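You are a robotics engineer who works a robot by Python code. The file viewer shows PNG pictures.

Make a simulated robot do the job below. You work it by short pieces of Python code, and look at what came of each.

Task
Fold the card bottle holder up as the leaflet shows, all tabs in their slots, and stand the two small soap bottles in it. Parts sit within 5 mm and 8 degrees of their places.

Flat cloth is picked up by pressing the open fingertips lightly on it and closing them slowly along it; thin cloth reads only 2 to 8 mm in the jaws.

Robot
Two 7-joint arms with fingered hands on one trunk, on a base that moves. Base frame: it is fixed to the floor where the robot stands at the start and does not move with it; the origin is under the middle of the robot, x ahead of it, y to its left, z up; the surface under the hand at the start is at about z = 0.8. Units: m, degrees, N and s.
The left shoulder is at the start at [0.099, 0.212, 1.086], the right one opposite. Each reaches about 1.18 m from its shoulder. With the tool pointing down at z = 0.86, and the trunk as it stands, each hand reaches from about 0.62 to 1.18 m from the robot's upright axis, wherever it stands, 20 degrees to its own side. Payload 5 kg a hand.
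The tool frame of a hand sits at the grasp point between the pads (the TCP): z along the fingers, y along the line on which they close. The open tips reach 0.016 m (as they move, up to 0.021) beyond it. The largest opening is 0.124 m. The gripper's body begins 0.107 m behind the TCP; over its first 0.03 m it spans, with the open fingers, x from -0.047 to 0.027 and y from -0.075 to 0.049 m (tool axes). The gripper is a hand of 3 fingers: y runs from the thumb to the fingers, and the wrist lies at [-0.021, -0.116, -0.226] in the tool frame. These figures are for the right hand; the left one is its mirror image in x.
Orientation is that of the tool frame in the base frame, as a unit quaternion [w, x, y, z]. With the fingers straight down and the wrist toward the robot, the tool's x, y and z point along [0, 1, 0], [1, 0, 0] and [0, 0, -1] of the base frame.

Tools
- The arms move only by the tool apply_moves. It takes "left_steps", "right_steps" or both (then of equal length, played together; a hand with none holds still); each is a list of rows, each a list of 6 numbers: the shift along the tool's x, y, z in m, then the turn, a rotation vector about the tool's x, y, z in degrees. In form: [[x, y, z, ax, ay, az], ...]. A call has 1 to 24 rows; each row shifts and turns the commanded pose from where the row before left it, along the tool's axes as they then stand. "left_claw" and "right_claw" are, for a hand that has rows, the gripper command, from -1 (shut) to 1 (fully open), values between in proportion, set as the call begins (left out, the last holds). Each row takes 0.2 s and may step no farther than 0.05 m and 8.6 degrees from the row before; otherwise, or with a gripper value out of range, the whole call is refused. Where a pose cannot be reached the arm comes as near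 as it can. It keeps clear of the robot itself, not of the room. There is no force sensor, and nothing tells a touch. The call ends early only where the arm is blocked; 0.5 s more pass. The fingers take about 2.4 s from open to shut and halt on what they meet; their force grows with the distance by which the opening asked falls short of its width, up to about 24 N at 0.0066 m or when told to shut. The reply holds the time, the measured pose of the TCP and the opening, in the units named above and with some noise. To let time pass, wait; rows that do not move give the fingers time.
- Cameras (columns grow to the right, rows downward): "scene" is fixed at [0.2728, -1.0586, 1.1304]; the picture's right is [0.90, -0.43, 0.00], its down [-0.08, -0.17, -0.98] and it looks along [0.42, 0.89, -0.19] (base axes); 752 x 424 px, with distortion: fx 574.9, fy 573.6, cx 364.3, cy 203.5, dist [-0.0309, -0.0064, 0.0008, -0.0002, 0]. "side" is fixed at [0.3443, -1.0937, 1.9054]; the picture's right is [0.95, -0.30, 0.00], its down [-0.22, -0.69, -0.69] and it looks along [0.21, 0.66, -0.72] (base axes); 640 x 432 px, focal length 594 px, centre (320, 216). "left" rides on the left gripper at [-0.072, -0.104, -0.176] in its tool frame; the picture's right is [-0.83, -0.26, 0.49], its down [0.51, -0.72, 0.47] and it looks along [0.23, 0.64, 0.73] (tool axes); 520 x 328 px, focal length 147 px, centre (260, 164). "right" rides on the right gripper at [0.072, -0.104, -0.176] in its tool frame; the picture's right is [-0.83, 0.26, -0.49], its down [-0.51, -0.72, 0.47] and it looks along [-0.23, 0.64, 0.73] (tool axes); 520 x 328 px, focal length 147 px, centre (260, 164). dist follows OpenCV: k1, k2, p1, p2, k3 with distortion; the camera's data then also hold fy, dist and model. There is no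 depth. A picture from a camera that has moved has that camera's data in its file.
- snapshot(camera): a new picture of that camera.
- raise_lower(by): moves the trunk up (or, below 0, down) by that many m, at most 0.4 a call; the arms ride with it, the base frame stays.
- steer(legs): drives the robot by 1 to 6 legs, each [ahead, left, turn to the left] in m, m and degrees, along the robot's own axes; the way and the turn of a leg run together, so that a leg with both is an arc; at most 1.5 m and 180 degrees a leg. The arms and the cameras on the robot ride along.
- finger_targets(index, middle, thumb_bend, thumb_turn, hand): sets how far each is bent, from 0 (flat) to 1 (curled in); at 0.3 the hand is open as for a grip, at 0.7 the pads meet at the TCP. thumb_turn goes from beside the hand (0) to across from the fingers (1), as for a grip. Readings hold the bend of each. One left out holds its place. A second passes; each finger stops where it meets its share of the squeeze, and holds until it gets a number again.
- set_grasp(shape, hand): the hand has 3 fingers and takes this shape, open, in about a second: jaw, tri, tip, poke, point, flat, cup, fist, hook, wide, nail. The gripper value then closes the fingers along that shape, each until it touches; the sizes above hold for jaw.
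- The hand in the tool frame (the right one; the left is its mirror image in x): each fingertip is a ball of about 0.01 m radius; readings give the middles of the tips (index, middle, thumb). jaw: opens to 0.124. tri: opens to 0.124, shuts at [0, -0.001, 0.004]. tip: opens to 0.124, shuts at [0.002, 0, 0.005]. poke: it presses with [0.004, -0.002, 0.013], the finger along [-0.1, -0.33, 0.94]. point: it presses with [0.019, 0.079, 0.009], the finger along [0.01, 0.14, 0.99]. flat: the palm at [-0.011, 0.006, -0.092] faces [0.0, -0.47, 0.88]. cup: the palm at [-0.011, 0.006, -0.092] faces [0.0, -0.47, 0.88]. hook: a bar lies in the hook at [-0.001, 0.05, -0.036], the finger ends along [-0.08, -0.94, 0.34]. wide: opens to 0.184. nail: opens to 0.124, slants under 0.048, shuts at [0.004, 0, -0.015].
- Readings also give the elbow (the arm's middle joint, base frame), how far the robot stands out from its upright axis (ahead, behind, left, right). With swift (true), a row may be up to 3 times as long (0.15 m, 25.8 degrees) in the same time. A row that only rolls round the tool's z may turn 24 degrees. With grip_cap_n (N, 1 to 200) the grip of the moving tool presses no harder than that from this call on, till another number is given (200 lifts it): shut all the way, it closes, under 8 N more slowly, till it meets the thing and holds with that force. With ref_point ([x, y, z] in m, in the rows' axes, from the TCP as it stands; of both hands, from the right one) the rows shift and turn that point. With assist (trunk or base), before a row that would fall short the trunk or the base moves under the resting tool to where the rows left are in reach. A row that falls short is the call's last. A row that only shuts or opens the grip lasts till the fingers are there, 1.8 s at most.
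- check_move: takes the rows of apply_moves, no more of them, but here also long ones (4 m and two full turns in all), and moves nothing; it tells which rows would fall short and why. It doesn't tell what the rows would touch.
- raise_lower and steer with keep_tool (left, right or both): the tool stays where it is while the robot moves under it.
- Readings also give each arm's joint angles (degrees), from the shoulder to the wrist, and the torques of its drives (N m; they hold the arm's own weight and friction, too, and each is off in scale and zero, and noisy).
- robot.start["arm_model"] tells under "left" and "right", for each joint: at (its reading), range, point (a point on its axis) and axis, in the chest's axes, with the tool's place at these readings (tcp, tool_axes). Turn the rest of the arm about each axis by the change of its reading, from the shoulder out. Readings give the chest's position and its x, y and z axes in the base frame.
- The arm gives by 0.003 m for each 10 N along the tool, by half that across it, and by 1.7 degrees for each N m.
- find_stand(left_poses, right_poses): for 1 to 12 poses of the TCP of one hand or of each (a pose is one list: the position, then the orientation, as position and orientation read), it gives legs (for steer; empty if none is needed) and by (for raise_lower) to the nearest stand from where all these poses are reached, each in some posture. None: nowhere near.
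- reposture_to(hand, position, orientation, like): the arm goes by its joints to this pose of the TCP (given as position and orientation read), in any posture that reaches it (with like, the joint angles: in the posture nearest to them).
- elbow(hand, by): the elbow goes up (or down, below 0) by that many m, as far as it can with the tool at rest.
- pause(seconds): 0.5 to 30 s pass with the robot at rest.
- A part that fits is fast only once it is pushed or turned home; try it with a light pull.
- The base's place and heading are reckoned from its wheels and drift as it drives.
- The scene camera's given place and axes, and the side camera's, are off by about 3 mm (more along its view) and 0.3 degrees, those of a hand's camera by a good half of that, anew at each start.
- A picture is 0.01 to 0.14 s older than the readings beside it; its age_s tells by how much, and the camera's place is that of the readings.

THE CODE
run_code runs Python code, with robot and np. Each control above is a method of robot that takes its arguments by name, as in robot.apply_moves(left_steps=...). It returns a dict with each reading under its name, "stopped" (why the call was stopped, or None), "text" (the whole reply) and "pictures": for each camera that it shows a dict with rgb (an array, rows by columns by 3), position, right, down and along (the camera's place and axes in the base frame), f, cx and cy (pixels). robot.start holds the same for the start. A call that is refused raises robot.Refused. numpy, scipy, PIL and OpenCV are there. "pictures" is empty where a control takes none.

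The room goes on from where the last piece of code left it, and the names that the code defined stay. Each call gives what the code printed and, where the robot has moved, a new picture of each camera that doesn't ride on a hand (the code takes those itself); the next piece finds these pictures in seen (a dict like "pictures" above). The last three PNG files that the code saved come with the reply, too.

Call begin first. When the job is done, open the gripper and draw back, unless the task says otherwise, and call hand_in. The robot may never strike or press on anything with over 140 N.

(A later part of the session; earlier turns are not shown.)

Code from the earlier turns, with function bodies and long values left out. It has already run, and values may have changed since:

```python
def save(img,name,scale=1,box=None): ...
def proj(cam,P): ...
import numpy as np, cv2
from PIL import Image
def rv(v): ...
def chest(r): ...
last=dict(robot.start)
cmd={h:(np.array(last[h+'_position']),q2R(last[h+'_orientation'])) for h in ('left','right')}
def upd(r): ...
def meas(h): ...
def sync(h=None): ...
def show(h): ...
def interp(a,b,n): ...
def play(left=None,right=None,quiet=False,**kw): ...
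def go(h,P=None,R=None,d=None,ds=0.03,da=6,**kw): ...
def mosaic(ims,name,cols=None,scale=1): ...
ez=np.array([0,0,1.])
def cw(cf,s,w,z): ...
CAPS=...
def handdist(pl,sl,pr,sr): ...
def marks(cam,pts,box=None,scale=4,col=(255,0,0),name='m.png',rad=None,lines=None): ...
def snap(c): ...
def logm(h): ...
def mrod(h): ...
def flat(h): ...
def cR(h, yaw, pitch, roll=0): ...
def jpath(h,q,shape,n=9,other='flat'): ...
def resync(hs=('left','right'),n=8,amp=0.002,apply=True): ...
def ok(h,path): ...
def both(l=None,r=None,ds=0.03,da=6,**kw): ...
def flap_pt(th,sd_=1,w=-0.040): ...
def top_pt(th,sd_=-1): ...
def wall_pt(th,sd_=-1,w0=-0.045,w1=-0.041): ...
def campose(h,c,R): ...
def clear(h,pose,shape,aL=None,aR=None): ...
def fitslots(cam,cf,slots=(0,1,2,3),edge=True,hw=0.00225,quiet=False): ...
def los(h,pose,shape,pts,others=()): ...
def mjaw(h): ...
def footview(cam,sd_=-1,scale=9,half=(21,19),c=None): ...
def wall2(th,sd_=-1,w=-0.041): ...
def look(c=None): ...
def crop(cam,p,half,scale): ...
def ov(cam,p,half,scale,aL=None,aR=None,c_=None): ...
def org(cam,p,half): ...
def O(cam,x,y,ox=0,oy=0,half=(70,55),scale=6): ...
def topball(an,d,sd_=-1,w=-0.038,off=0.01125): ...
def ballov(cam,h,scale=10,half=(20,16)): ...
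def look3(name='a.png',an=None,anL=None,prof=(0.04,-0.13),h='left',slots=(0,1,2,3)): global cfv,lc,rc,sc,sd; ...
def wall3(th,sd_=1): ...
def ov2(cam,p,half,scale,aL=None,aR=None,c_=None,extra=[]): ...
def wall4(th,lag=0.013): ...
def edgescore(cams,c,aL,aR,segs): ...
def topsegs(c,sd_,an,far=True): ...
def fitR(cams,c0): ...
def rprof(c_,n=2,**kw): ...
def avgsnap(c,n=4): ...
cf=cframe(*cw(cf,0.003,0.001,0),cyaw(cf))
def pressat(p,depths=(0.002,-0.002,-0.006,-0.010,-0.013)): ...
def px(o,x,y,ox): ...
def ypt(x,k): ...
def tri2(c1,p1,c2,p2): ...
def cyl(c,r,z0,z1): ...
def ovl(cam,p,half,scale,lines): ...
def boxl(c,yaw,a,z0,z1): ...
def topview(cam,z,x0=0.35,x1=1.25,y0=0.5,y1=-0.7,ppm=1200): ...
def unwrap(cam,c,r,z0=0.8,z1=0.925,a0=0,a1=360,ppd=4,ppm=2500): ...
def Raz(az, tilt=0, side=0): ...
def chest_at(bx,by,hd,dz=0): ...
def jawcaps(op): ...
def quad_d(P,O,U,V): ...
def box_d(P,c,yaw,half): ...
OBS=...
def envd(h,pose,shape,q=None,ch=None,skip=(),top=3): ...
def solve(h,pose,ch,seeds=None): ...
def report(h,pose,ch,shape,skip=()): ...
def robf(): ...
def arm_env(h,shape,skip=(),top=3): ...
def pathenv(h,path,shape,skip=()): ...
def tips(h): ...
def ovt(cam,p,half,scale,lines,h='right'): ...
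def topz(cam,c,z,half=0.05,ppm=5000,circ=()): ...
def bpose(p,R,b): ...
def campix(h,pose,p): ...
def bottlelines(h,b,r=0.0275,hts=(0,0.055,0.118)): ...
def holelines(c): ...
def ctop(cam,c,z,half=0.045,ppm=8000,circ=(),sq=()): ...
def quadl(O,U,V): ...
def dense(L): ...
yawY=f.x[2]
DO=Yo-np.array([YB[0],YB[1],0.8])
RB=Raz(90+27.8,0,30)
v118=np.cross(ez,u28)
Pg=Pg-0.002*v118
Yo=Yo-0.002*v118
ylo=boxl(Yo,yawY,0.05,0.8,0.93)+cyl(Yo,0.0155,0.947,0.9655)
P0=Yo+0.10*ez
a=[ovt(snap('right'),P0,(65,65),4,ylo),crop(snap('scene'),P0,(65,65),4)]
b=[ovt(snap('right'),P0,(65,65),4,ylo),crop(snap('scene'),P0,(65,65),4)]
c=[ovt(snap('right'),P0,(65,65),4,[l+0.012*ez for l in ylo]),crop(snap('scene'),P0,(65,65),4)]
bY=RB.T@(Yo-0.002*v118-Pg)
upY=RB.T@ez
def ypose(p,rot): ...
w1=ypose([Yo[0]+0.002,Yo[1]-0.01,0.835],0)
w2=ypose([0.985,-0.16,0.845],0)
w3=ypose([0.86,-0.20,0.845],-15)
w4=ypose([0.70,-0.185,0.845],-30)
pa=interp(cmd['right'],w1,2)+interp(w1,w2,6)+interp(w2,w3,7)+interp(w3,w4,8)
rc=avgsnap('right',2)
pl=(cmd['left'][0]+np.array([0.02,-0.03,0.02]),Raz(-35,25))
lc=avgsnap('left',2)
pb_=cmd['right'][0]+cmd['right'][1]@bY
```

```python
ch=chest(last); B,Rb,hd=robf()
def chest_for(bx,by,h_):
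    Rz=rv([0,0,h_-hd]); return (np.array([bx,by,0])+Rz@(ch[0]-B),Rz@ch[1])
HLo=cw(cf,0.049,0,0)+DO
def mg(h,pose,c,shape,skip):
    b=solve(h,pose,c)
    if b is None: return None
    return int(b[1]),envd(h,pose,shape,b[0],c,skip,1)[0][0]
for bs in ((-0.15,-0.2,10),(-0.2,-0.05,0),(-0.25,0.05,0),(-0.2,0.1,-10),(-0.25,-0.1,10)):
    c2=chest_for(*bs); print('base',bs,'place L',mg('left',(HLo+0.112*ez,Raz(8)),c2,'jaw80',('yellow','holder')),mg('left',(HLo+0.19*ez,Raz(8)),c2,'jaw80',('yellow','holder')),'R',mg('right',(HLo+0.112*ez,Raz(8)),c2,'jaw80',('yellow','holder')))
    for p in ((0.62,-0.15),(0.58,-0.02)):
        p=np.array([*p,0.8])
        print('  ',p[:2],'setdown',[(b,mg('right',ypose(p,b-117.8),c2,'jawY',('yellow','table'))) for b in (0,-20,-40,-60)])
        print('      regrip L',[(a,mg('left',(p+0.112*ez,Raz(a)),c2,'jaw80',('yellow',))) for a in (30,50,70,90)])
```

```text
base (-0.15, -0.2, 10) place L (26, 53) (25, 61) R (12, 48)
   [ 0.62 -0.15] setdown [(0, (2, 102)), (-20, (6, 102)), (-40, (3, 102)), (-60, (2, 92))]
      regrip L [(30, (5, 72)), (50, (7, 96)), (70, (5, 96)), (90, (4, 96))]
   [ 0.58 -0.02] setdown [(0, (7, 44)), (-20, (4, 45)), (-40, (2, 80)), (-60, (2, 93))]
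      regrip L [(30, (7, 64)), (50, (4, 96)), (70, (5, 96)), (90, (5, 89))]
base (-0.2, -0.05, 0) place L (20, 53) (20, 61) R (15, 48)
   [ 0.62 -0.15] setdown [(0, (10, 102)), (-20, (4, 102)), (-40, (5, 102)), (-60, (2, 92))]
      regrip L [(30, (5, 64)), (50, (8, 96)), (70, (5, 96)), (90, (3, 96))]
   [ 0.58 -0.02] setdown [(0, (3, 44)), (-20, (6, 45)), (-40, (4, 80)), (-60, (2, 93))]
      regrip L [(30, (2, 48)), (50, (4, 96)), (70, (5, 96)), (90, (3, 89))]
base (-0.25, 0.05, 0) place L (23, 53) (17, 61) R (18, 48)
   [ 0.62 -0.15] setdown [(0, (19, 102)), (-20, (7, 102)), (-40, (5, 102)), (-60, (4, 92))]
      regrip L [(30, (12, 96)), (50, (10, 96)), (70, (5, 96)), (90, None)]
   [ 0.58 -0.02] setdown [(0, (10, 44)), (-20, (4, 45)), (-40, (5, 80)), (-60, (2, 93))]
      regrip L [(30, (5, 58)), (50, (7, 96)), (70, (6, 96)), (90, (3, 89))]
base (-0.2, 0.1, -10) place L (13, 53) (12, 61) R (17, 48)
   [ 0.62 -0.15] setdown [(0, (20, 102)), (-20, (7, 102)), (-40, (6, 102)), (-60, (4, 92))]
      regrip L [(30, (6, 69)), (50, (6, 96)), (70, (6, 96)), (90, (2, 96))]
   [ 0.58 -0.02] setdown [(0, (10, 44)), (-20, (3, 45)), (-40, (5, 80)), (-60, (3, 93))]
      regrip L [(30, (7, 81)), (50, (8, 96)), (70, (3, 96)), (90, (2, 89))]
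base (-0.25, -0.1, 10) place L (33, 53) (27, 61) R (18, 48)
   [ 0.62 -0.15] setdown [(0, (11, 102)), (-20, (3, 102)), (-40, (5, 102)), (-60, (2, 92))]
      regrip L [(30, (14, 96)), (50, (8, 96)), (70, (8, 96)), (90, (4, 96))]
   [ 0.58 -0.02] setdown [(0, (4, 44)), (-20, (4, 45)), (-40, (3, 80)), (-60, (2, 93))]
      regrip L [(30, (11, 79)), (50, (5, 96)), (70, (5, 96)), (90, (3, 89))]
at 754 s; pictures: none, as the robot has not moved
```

```python
c2=chest_for(-0.25,0.05,0); p=np.array([0.63,-0.15,0.8])
print('hold',report('right',cmd['right'],c2,'jawY',('yellow','table')))
for b in (60,30,10): print('setdown',b,report('right',ypose(p,b-117.8),c2,'jawY',('yellow','table')))
for z in (0.112,0.22): print('regrip',report('right',(p+z*ez,Raz(100)),c2,'jaw80',('yellow',)))
for z in (0.112,0.19): print('place',report('right',(HLo+z*ez,Raz(8)),c2,'jaw80',('yellow','holder')))
d=Rb.T@(np.array([-0.25,0.05,0])-B); print(np.round(d,3))
r=upd(robot.steer(legs=[[float(d[0]),float(d[1]),0],[0,0,-hd]],keep_tool='right')); print(r['stopped'],r['text'][:200],last['robot x, y, heading']); sync()
show('right'); print(last['right_fingertips'],arm_env('right','jawY',('yellow',)),arm_env('left','jaw124'))
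```

```text
hold ([96, 40, -53, 74, 90, -63, -76], 51, [(91, 'leaf', 'bottle'), (117, 'tray', 'bottle'), (163, 'strut', 'm2')])
setdown 60 ([92, 46, -62, 97, 56, -56, -22], 47, [(94, 'leaf', 'bottle'), (161, 'tray', 'bottle'), (198, 'strut', 'm1')])
setdown 30 ([94, 40, -65, 98, 33, -74, 14], 41, [(94, 'leaf', 'bottle'), (161, 'tray', 'bottle'), (178, 'strut', 'm1')])
setdown 10 ([96, 35, -67, 94, 26, -88, 30], 27, [(94, 'leaf', 'bottle'), (149, 'white', 'cam'), (161, 'tray', 'bottle')])
regrip ([100, 28, -52, 55, 96, -94, -77], 20, [(96, 'table', 'm2'), (128, 'leaf', 'm2'), (142, 'tray', 'th2')])
regrip ([106, 28, -50, 55, 97, -100, -72], 14, [(180, 'leaf', 'm2'), (200, 'tray', 'th2'), (204, 'table', 'm2')])
place ([93, 6, -67, 96, 29, -96, 63], 18, [(48, 'white', 'm2'), (99, 'table', 'm2'), (124, 'leaf', 'i2')])
place ([99, 5, -64, 97, 34, -101, 63], 14, [(54, 'white', 'm2'), (161, 'leaf', 'i2'), (177, 'table', 'm2')])
[-0.232  0.311  0.   ]
None t: 764.4
left_position: [0.361, 0.6155, 1.0801]
left_orientation: [0.198, 0.903, 0.372, 0.084]
left_grip_width: 0.1208
left_shape: jaw
left_bend: [0.31, 0.3, 0.32, 0.99]
left_fingertips: [[-0.0079, 0. [-0.2495, 0.0406, 0.4]
right P [ 0.6981 -0.1925  0.9503] err mm [0. 0. 0.] rot [0. 0. 0.] w 0.0419 q [91.2, 36.2, -42.5, 73.1, 82.1, -69.3, -76.2]
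[[0.0079, 0.0274, 0.0055], [-0.0148, 0.0267, 0.0046], [0.0001, -0.0398, 0.0042]] [(38, 'table', 'bottle'), (98, 'leaf', 'bottle'), (107, 'tray', 'bottle')] [(351, 'holder', 'i2'), (361, 'table', 'i2'), (385, 'leaf', 'm2')]
at 764 s; pictures: scene, side
```

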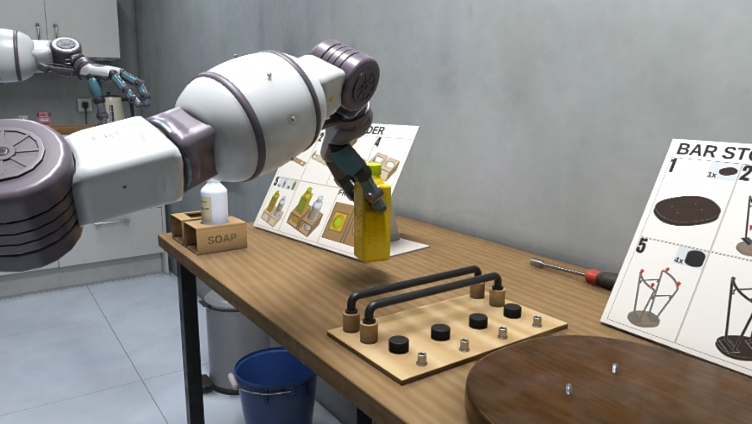

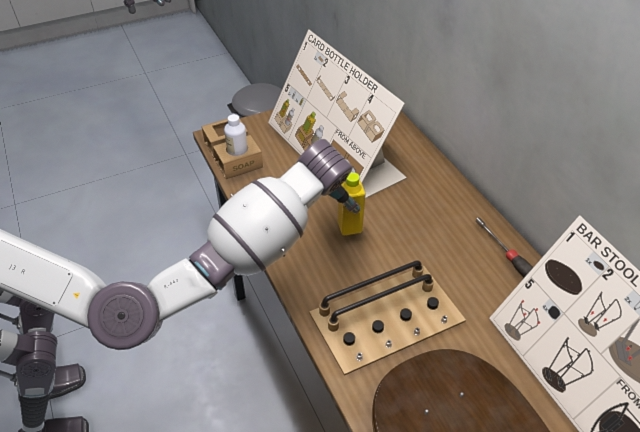

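```python
resync(('right',),n=6)
p=np.array([0.62,-0.15,0.8]); rot=2-117.8
w1=ypose(p+0.035*ez,rot); pa=interp(cmd['right'],w1,18)
print(pathenv('right',pa[2::3]+[ypose(p,rot)],'jawY',('yellow','table')))
ok('right',pa+[ypose(p,rot)]); play(right=pa,quiet=True)
play(right=[ypose(p+z*ez,rot) for z in (0.025,0.016,0.008)],quiet=True); show('right'); print(last['right_fingertips'],last['right_joint torques'])
sc=avgsnap('scene',2); sd=avgsnap('side',2); rc=avgsnap('right',2)
yl2=boxl(p,2,0.05,0.808,0.938)
mosaic([ovl(c,p+0.08*ez,(55,75),5,yl2) for c in (sc,sd,rc)],'a.png',cols=3)
```

```text
right mean [ 0.08  0.45 -0.58  0.19  0.02  0.09] sd [0.48 0.48 0.35 0.05 0.07 0.11]
[((97, 'leaf', 'bottle'), 51, 0.0), ((98, 'leaf', 'bottle'), 50, 0.0), ((100, 'leaf', 'bottle'), 45, 0.0), ((103, 'leaf', 'bottle'), 35, 0.0), ((108, 'leaf', 'bottle'), 25, 0.0), ((114, 'leaf', 'bottle'), 14, 0.0), ((102, 'leaf', 'bottle'), 17, 0.0)]
right P [ 0.6226 -0.1449  0.9136] err mm [ 0.8  0.  -0.4] rot [ 0.1 -0.1 -0.3] w 0.0421 q [86.1, 26.0, -50.3, 92.8, 12.3, -98.8, 25.1]
[[0.0079, 0.0274, 0.0055], [-0.0148, 0.0267, 0.0046], [0.0001, -0.0398, 0.0042]] [46.25, 5.27, 16.58, 7.42, -1.63, 0.7, 0.24]
at 773 s; pictures: scene, side, a.png
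```

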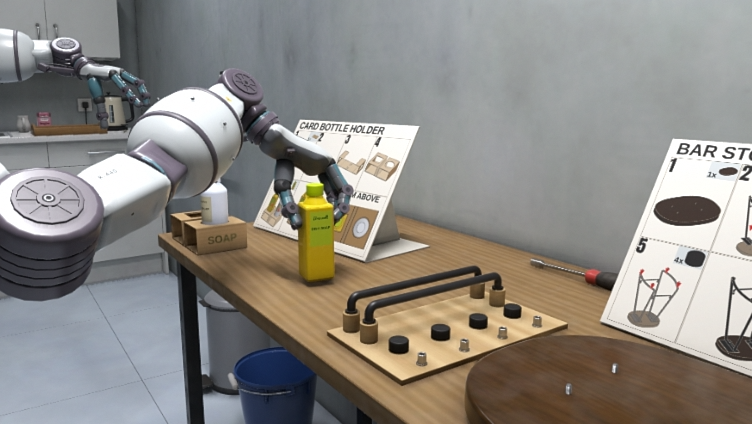

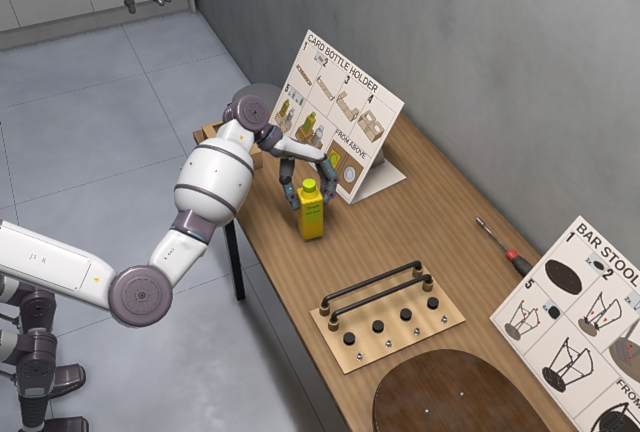

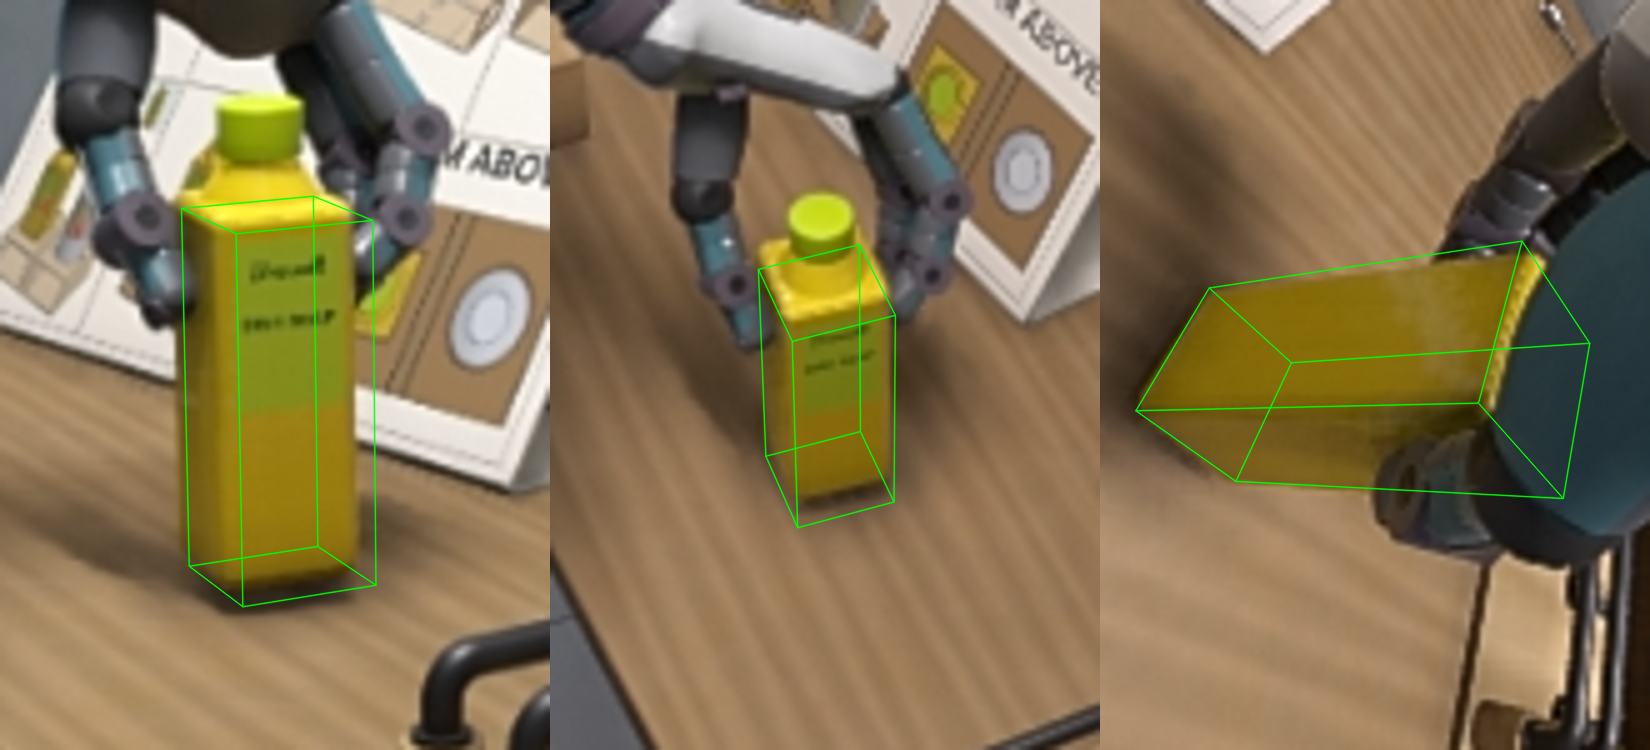

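```python
for z in (0.005,0.0025,0.0005,-0.001):
    play(right=[ypose(p+z*ez,rot)],quiet=True); print(z,last['right_joint torques'],np.round(meas('right')[0][2]-cmd['right'][0][2],4))
play(right=[cmd['right']]*5,right_claw=0.05,quiet=True); print(last['right_grip_width'])
play(right=[cmd['right']]*4,right_claw=0.5,quiet=True); print(last['right_grip_width'])
P_,R_=cmd['right']
play(right=[(P_+d*ez,R_) for d in (0.01,0.025,0.045,0.07,0.095,0.115)],quiet=True)
sc=avgsnap('scene',2); sd=avgsnap('side',2); rc=avgsnap('right',2)
yl2=boxl(p,2,0.05,0.80,0.93)
mosaic([ovl(c,p+0.1*ez,(55,75),5,yl2) for c in (sc,sd,rc)],'a.png',cols=3)
```

```text
0.005 [46.18, 5.02, 16.02, 6.68, -1.68, 0.62, 0.17] 0.0005
0.0025 [45.9, 5.47, 15.91, 8.06, -1.58, 0.78, 0.12] -0.0002
0.0005 [45.22, 5.39, 16.3, 7.35, -1.64, 0.57, 0.17] 0.0014
-0.001 [44.6, 5.13, 16.32, 6.95, -1.39, 0.54, 0.14] 0.0003
0.0654
0.096
at 781 s; pictures: scene, side, a.png
```

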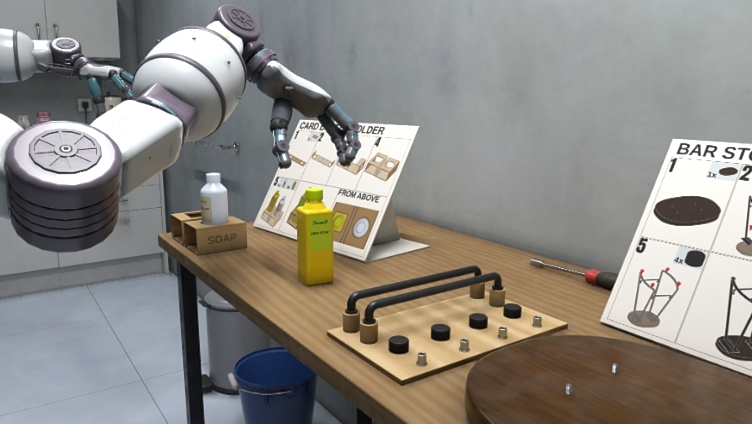

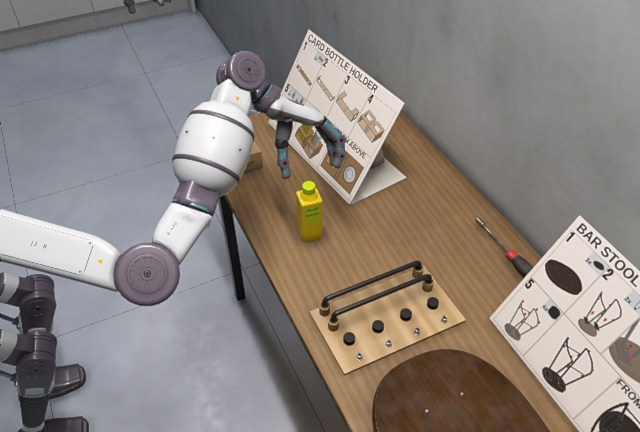

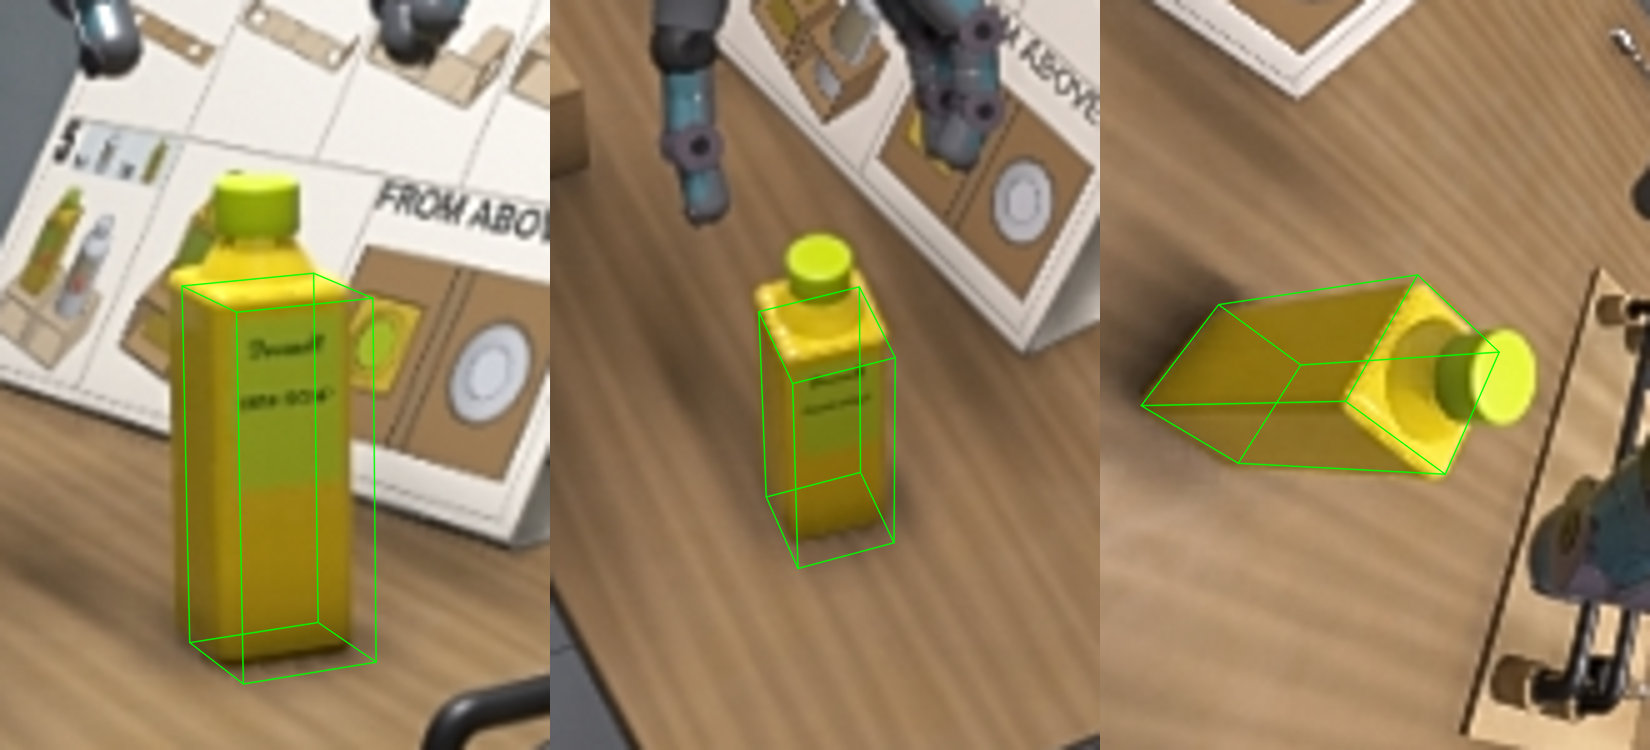

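```python
DO=np.array([-0.002,-0.016,0])
OBS['yellow']=lambda P:box_d(P,p+0.083*ez,2,np.array([0.026,0.026,0.083]))
hov=(p+0.215*ez,Raz(92)); pa=interp(cmd['right'],hov,18)
print(pathenv('right',pa[2::3],'jaw90'))
ok('right',pa+[(p+0.11*ez,Raz(92))]); play(right=pa,right_claw=0.35,quiet=True); resync(('right',),n=6); play(right=[hov],quiet=True); show('right')
rc=avgsnap('right',3); P0=p+0.09*ez
save(ovl(rc,P0,(50,45),12,yl2+cyl(p,0.0155,0.947,0.9655)),'a.png'); save(crop(rc,P0,(50,45),12),'b.png')
```

```text
[((39, 'yellow', 'i2'), 16, 0.0), ((35, 'yellow', 'i2'), 22, 0.0), ((34, 'yellow', 'i2'), 25, 0.0), ((37, 'yellow', 'i2'), 24, 0.0), ((38, 'yellow', 'm2'), 20, 0.0), ((42, 'yellow', 'm2'), 13, 0.0)]
right mean [ 0.45  0.5   0.47 -0.15 -0.08  0.08] sd [0.98 0.96 0.62 0.05 0.05 0.12]
right P [ 0.62   -0.1506  1.0146] err mm [ 0.  -0.6 -0.4] rot [-0.1 -0.1  0.3] w 0.0856 q [97.5, 25.2, -33.4, 63.1, 82.9, -103.3, -62.8]
at 788 s; pictures: scene, side, a.png, b.png
```

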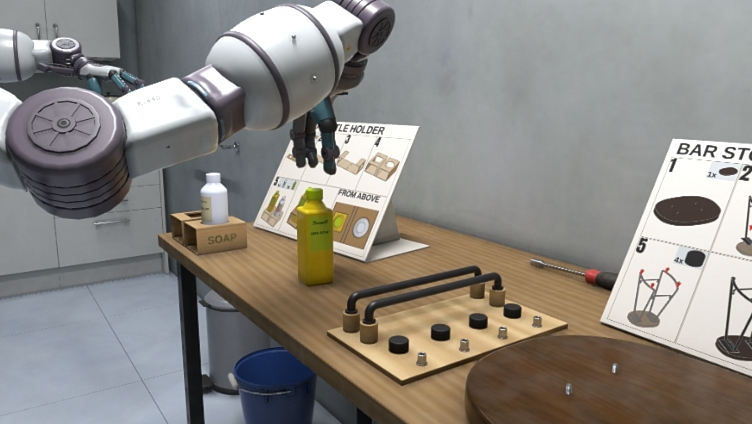

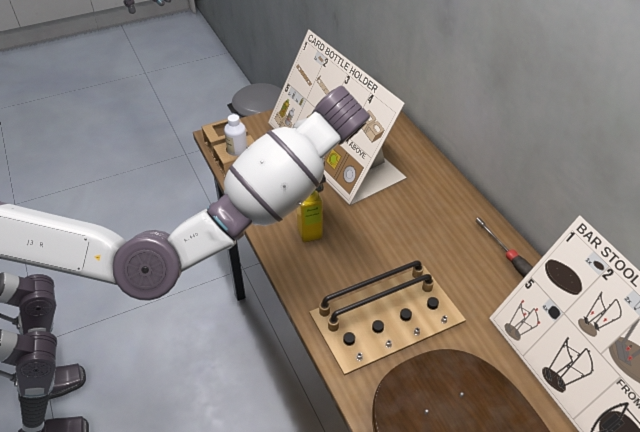

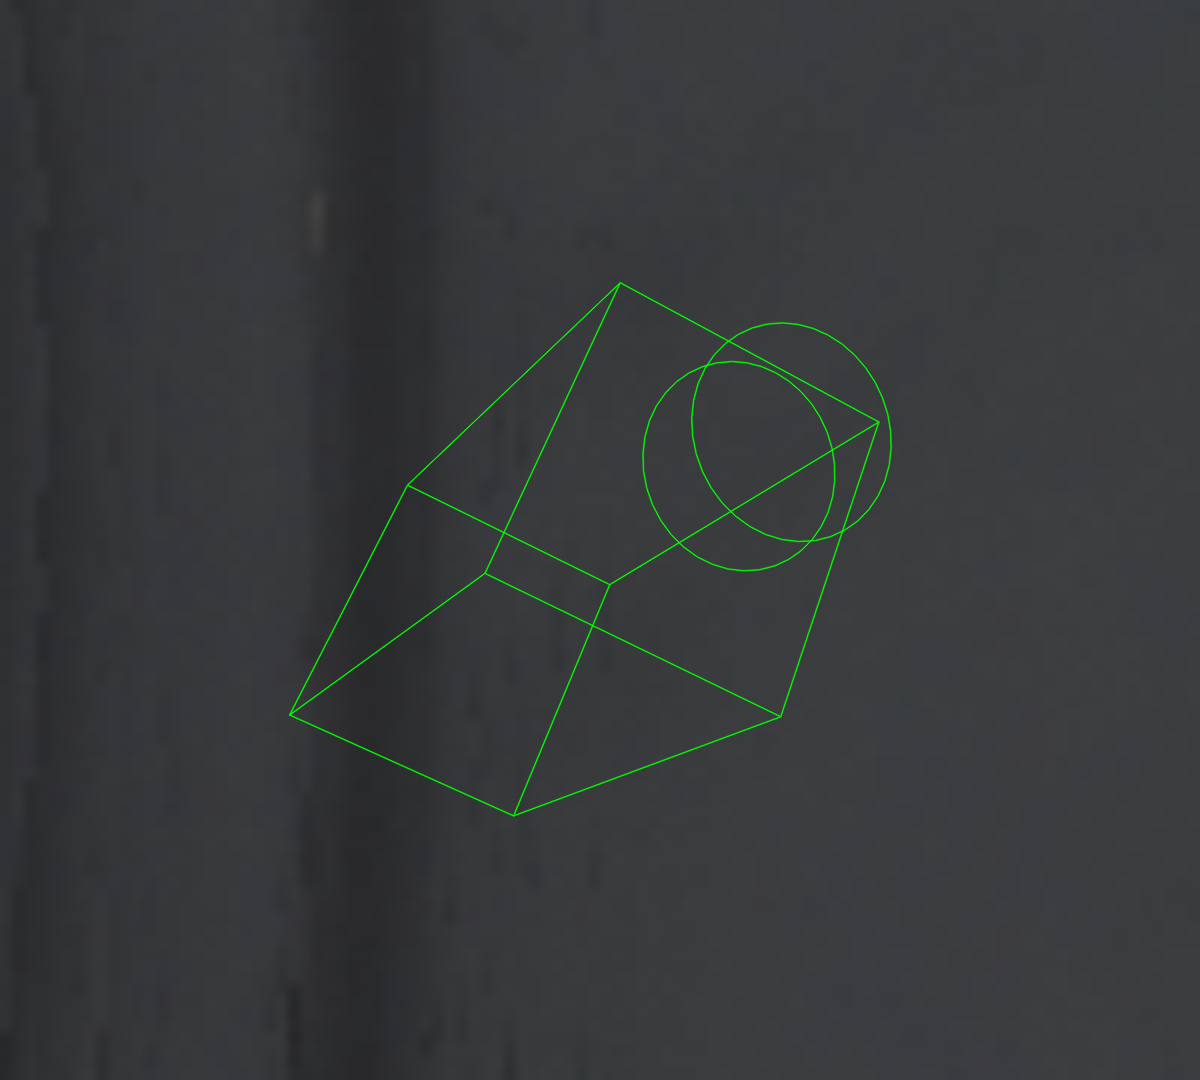

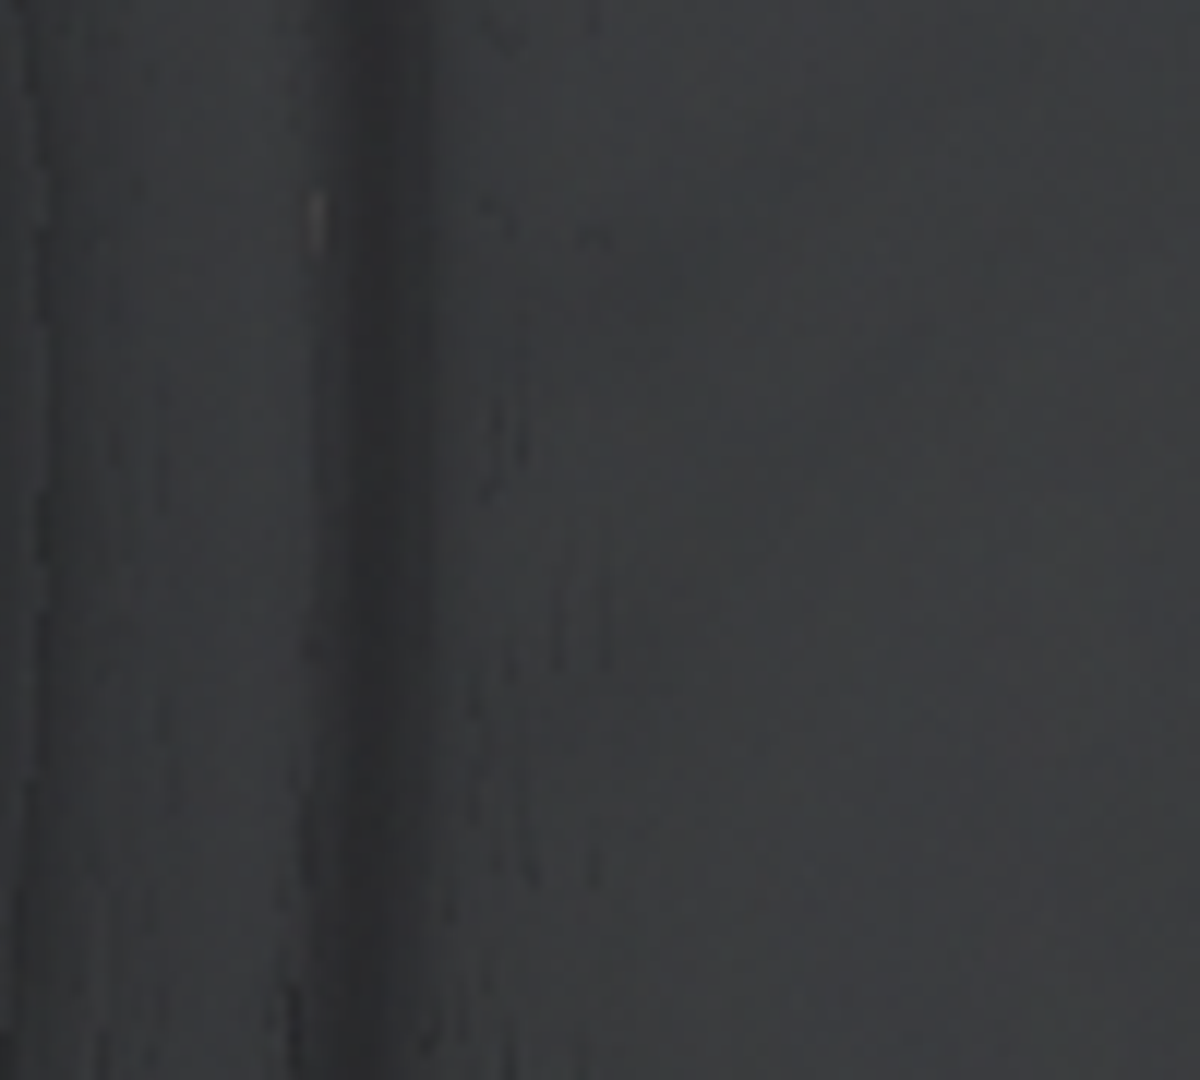

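```python
RY=Raz(92); Pg=p+0.110*ez-RY@np.array([-0.002,0.0,0])
play(right=interp(cmd['right'],(Pg+0.045*ez,RY),5),quiet=True); show('right')
a=[crop(snap(c),p+0.13*ez-DO,(50,55),5) for c in ('scene','side')]+[ovt(snap('right'),P0,(50,55),5,yl2)]
mosaic(a,'a.png',cols=3)
```

```text
right P [ 0.6166 -0.1485  0.9552] err mm [-1.4  1.6  0.2] rot [-0.1 -0.1  0.3] w 0.0856 q [93.0, 25.4, -33.5, 63.9, 81.6, -100.3, -65.1]
at 790 s; pictures: scene, side, a.png
```

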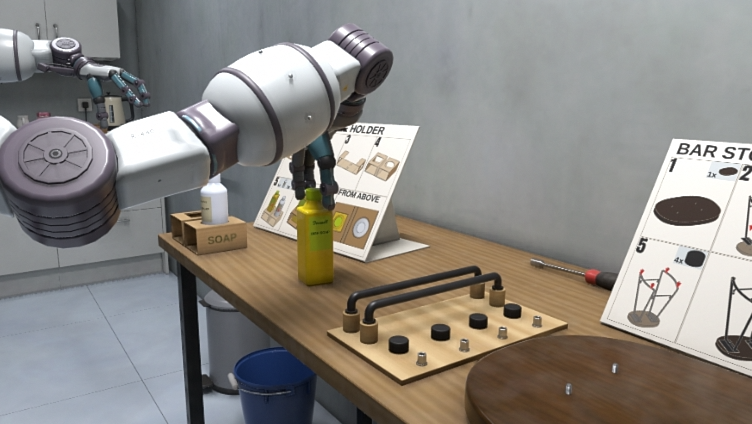

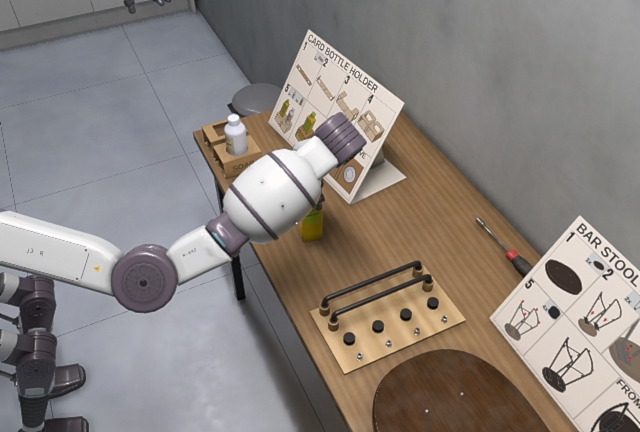

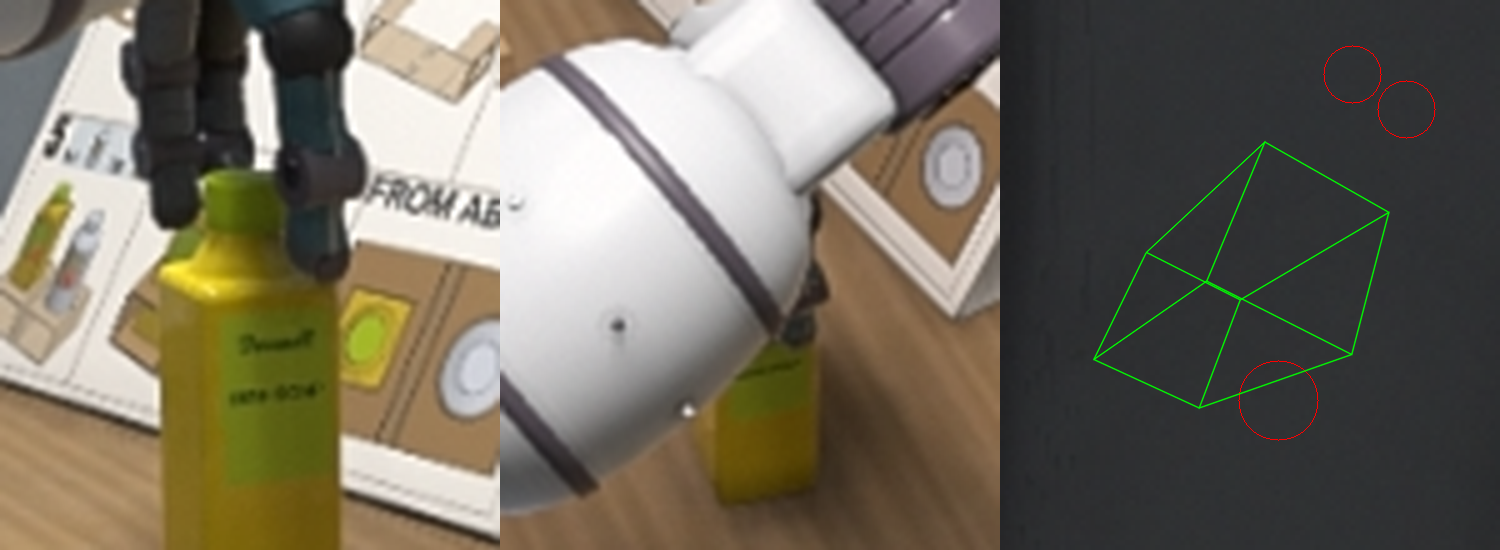

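```python
sc=avgsnap('scene',3); sd=avgsnap('side',3); lc=avgsnap('left',3)
def ovw(cam,pw,half,scale,lines,D):
    c=proj(cam,pw)[0].astype(int)
    return marks(cam,tips('right')-D,(c[0]-half[0],c[1]-half[1],c[0]+half[0],c[1]+half[1]),scale,name=None,lines=[l-D for l in lines],rad=0.01)
yl2=boxl(p,2,0.05,0.80,0.93)+cyl(p,0.0155,0.947,0.9655)
mosaic([ovw(sc,p+0.11*ez-DO,(40,60),8,yl2,DO),ovw(sd,p+0.11*ez-DO,(40,60),8,yl2,DO),ovw(lc,p+0.11*ez,(40,60),8,yl2,0*DO)],'a.png',cols=3)
```

```text
at 790 s; pictures: a.png
```

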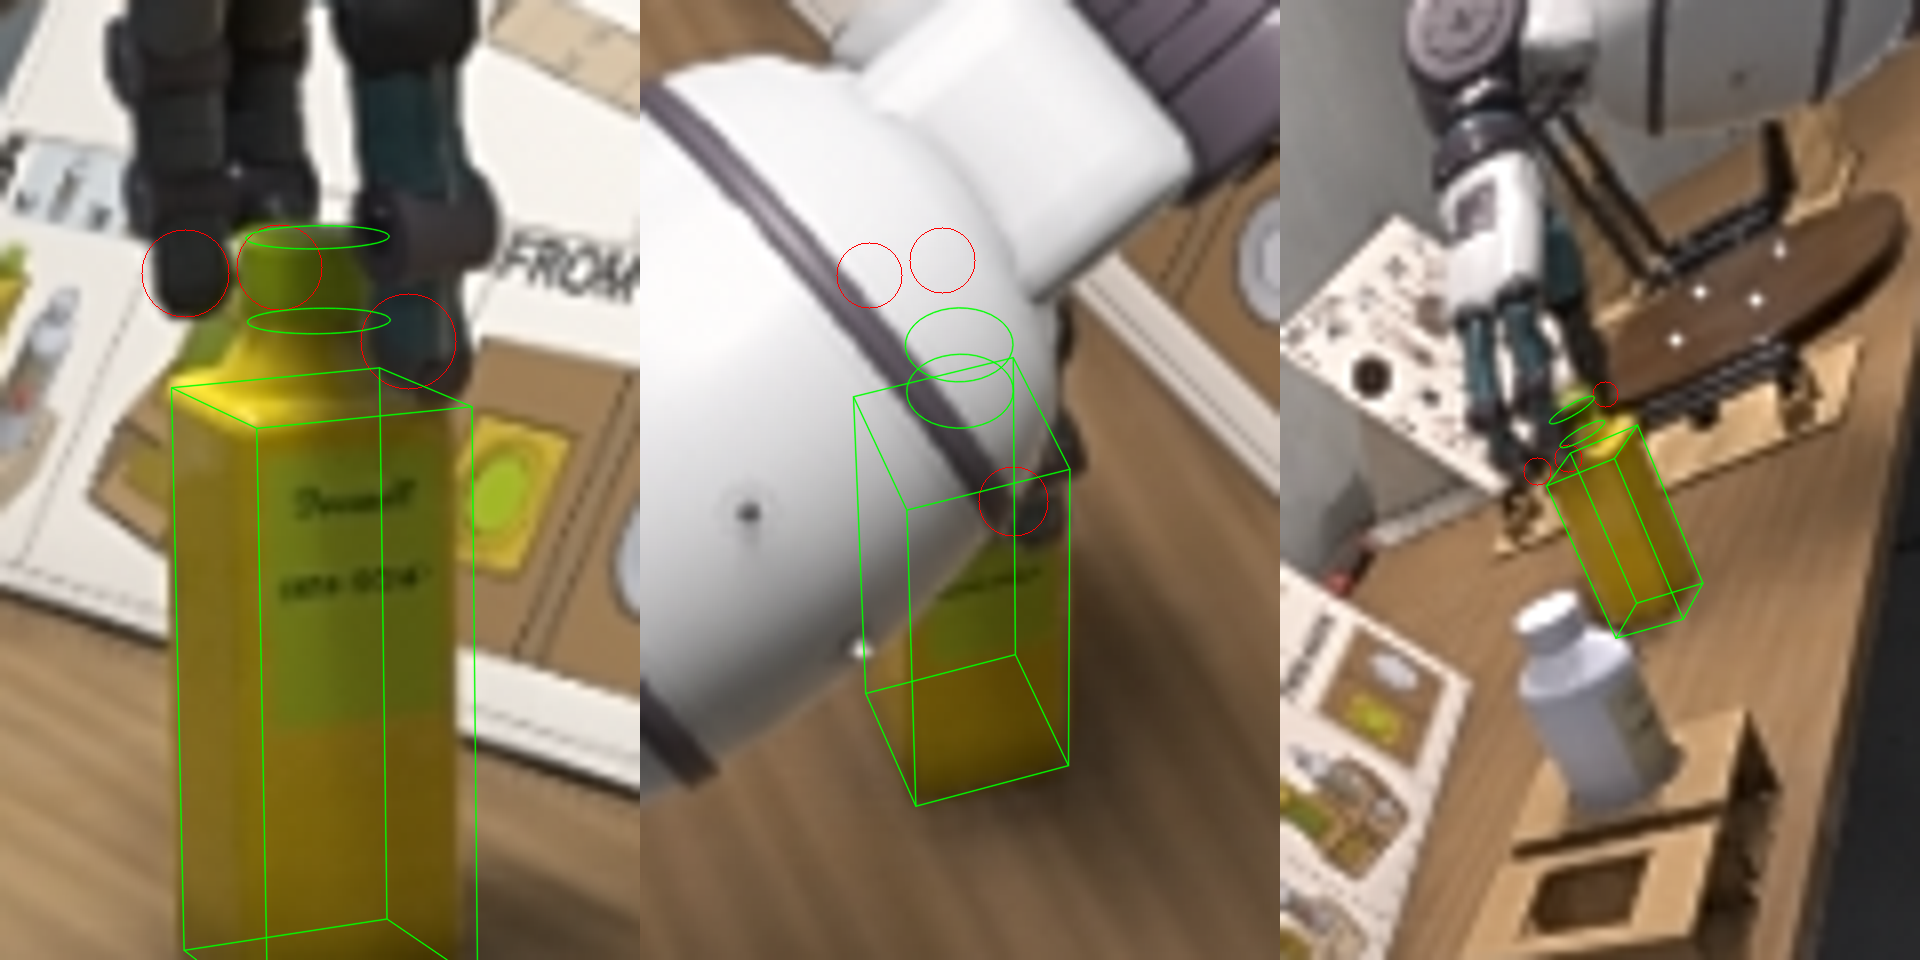

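```python
import inspect
print({k:(np.round(v,4).tolist() if isinstance(v,np.ndarray) else v) for k,v in dict(p=p,Pg=Pg,DO=DO).items()})
print(cmd)
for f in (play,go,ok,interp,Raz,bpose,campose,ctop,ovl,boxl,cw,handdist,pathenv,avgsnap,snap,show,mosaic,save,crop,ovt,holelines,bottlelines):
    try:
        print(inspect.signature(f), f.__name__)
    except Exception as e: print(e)
show('right'); show('left')
```

```text
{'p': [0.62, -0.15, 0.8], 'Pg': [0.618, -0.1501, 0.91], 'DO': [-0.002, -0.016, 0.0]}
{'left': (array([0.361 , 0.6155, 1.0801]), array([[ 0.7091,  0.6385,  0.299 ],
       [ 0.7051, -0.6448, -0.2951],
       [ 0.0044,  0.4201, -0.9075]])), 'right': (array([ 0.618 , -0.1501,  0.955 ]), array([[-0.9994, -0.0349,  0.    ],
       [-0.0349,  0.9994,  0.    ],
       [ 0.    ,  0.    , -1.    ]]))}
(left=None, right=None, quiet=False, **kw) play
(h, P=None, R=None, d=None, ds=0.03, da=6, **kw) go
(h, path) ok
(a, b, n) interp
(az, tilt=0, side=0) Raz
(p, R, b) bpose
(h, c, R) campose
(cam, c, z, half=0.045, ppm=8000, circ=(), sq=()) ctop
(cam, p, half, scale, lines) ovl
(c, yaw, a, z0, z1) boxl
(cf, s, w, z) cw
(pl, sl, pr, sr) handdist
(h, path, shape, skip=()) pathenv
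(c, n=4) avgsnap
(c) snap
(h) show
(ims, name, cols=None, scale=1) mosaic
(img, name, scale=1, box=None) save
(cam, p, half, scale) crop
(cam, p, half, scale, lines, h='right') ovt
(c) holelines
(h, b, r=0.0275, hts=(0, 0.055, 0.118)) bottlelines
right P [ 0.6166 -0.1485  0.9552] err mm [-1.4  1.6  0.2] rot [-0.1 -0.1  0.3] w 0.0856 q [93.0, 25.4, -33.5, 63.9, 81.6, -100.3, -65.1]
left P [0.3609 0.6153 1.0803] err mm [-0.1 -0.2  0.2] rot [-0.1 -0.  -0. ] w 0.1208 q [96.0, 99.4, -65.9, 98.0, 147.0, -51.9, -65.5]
at 790 s; pictures: none, as the robot has not moved
```

```python
cs=snap('scene'); cd=snap('side'); cr=snap('right')
save(cs['rgb'],'a.png',2); save(cd['rgb'],'b.png',2); save(cr['rgb'],'c.png',2)
```

```text
at 790 s; pictures: a.png, b.png, c.png
```

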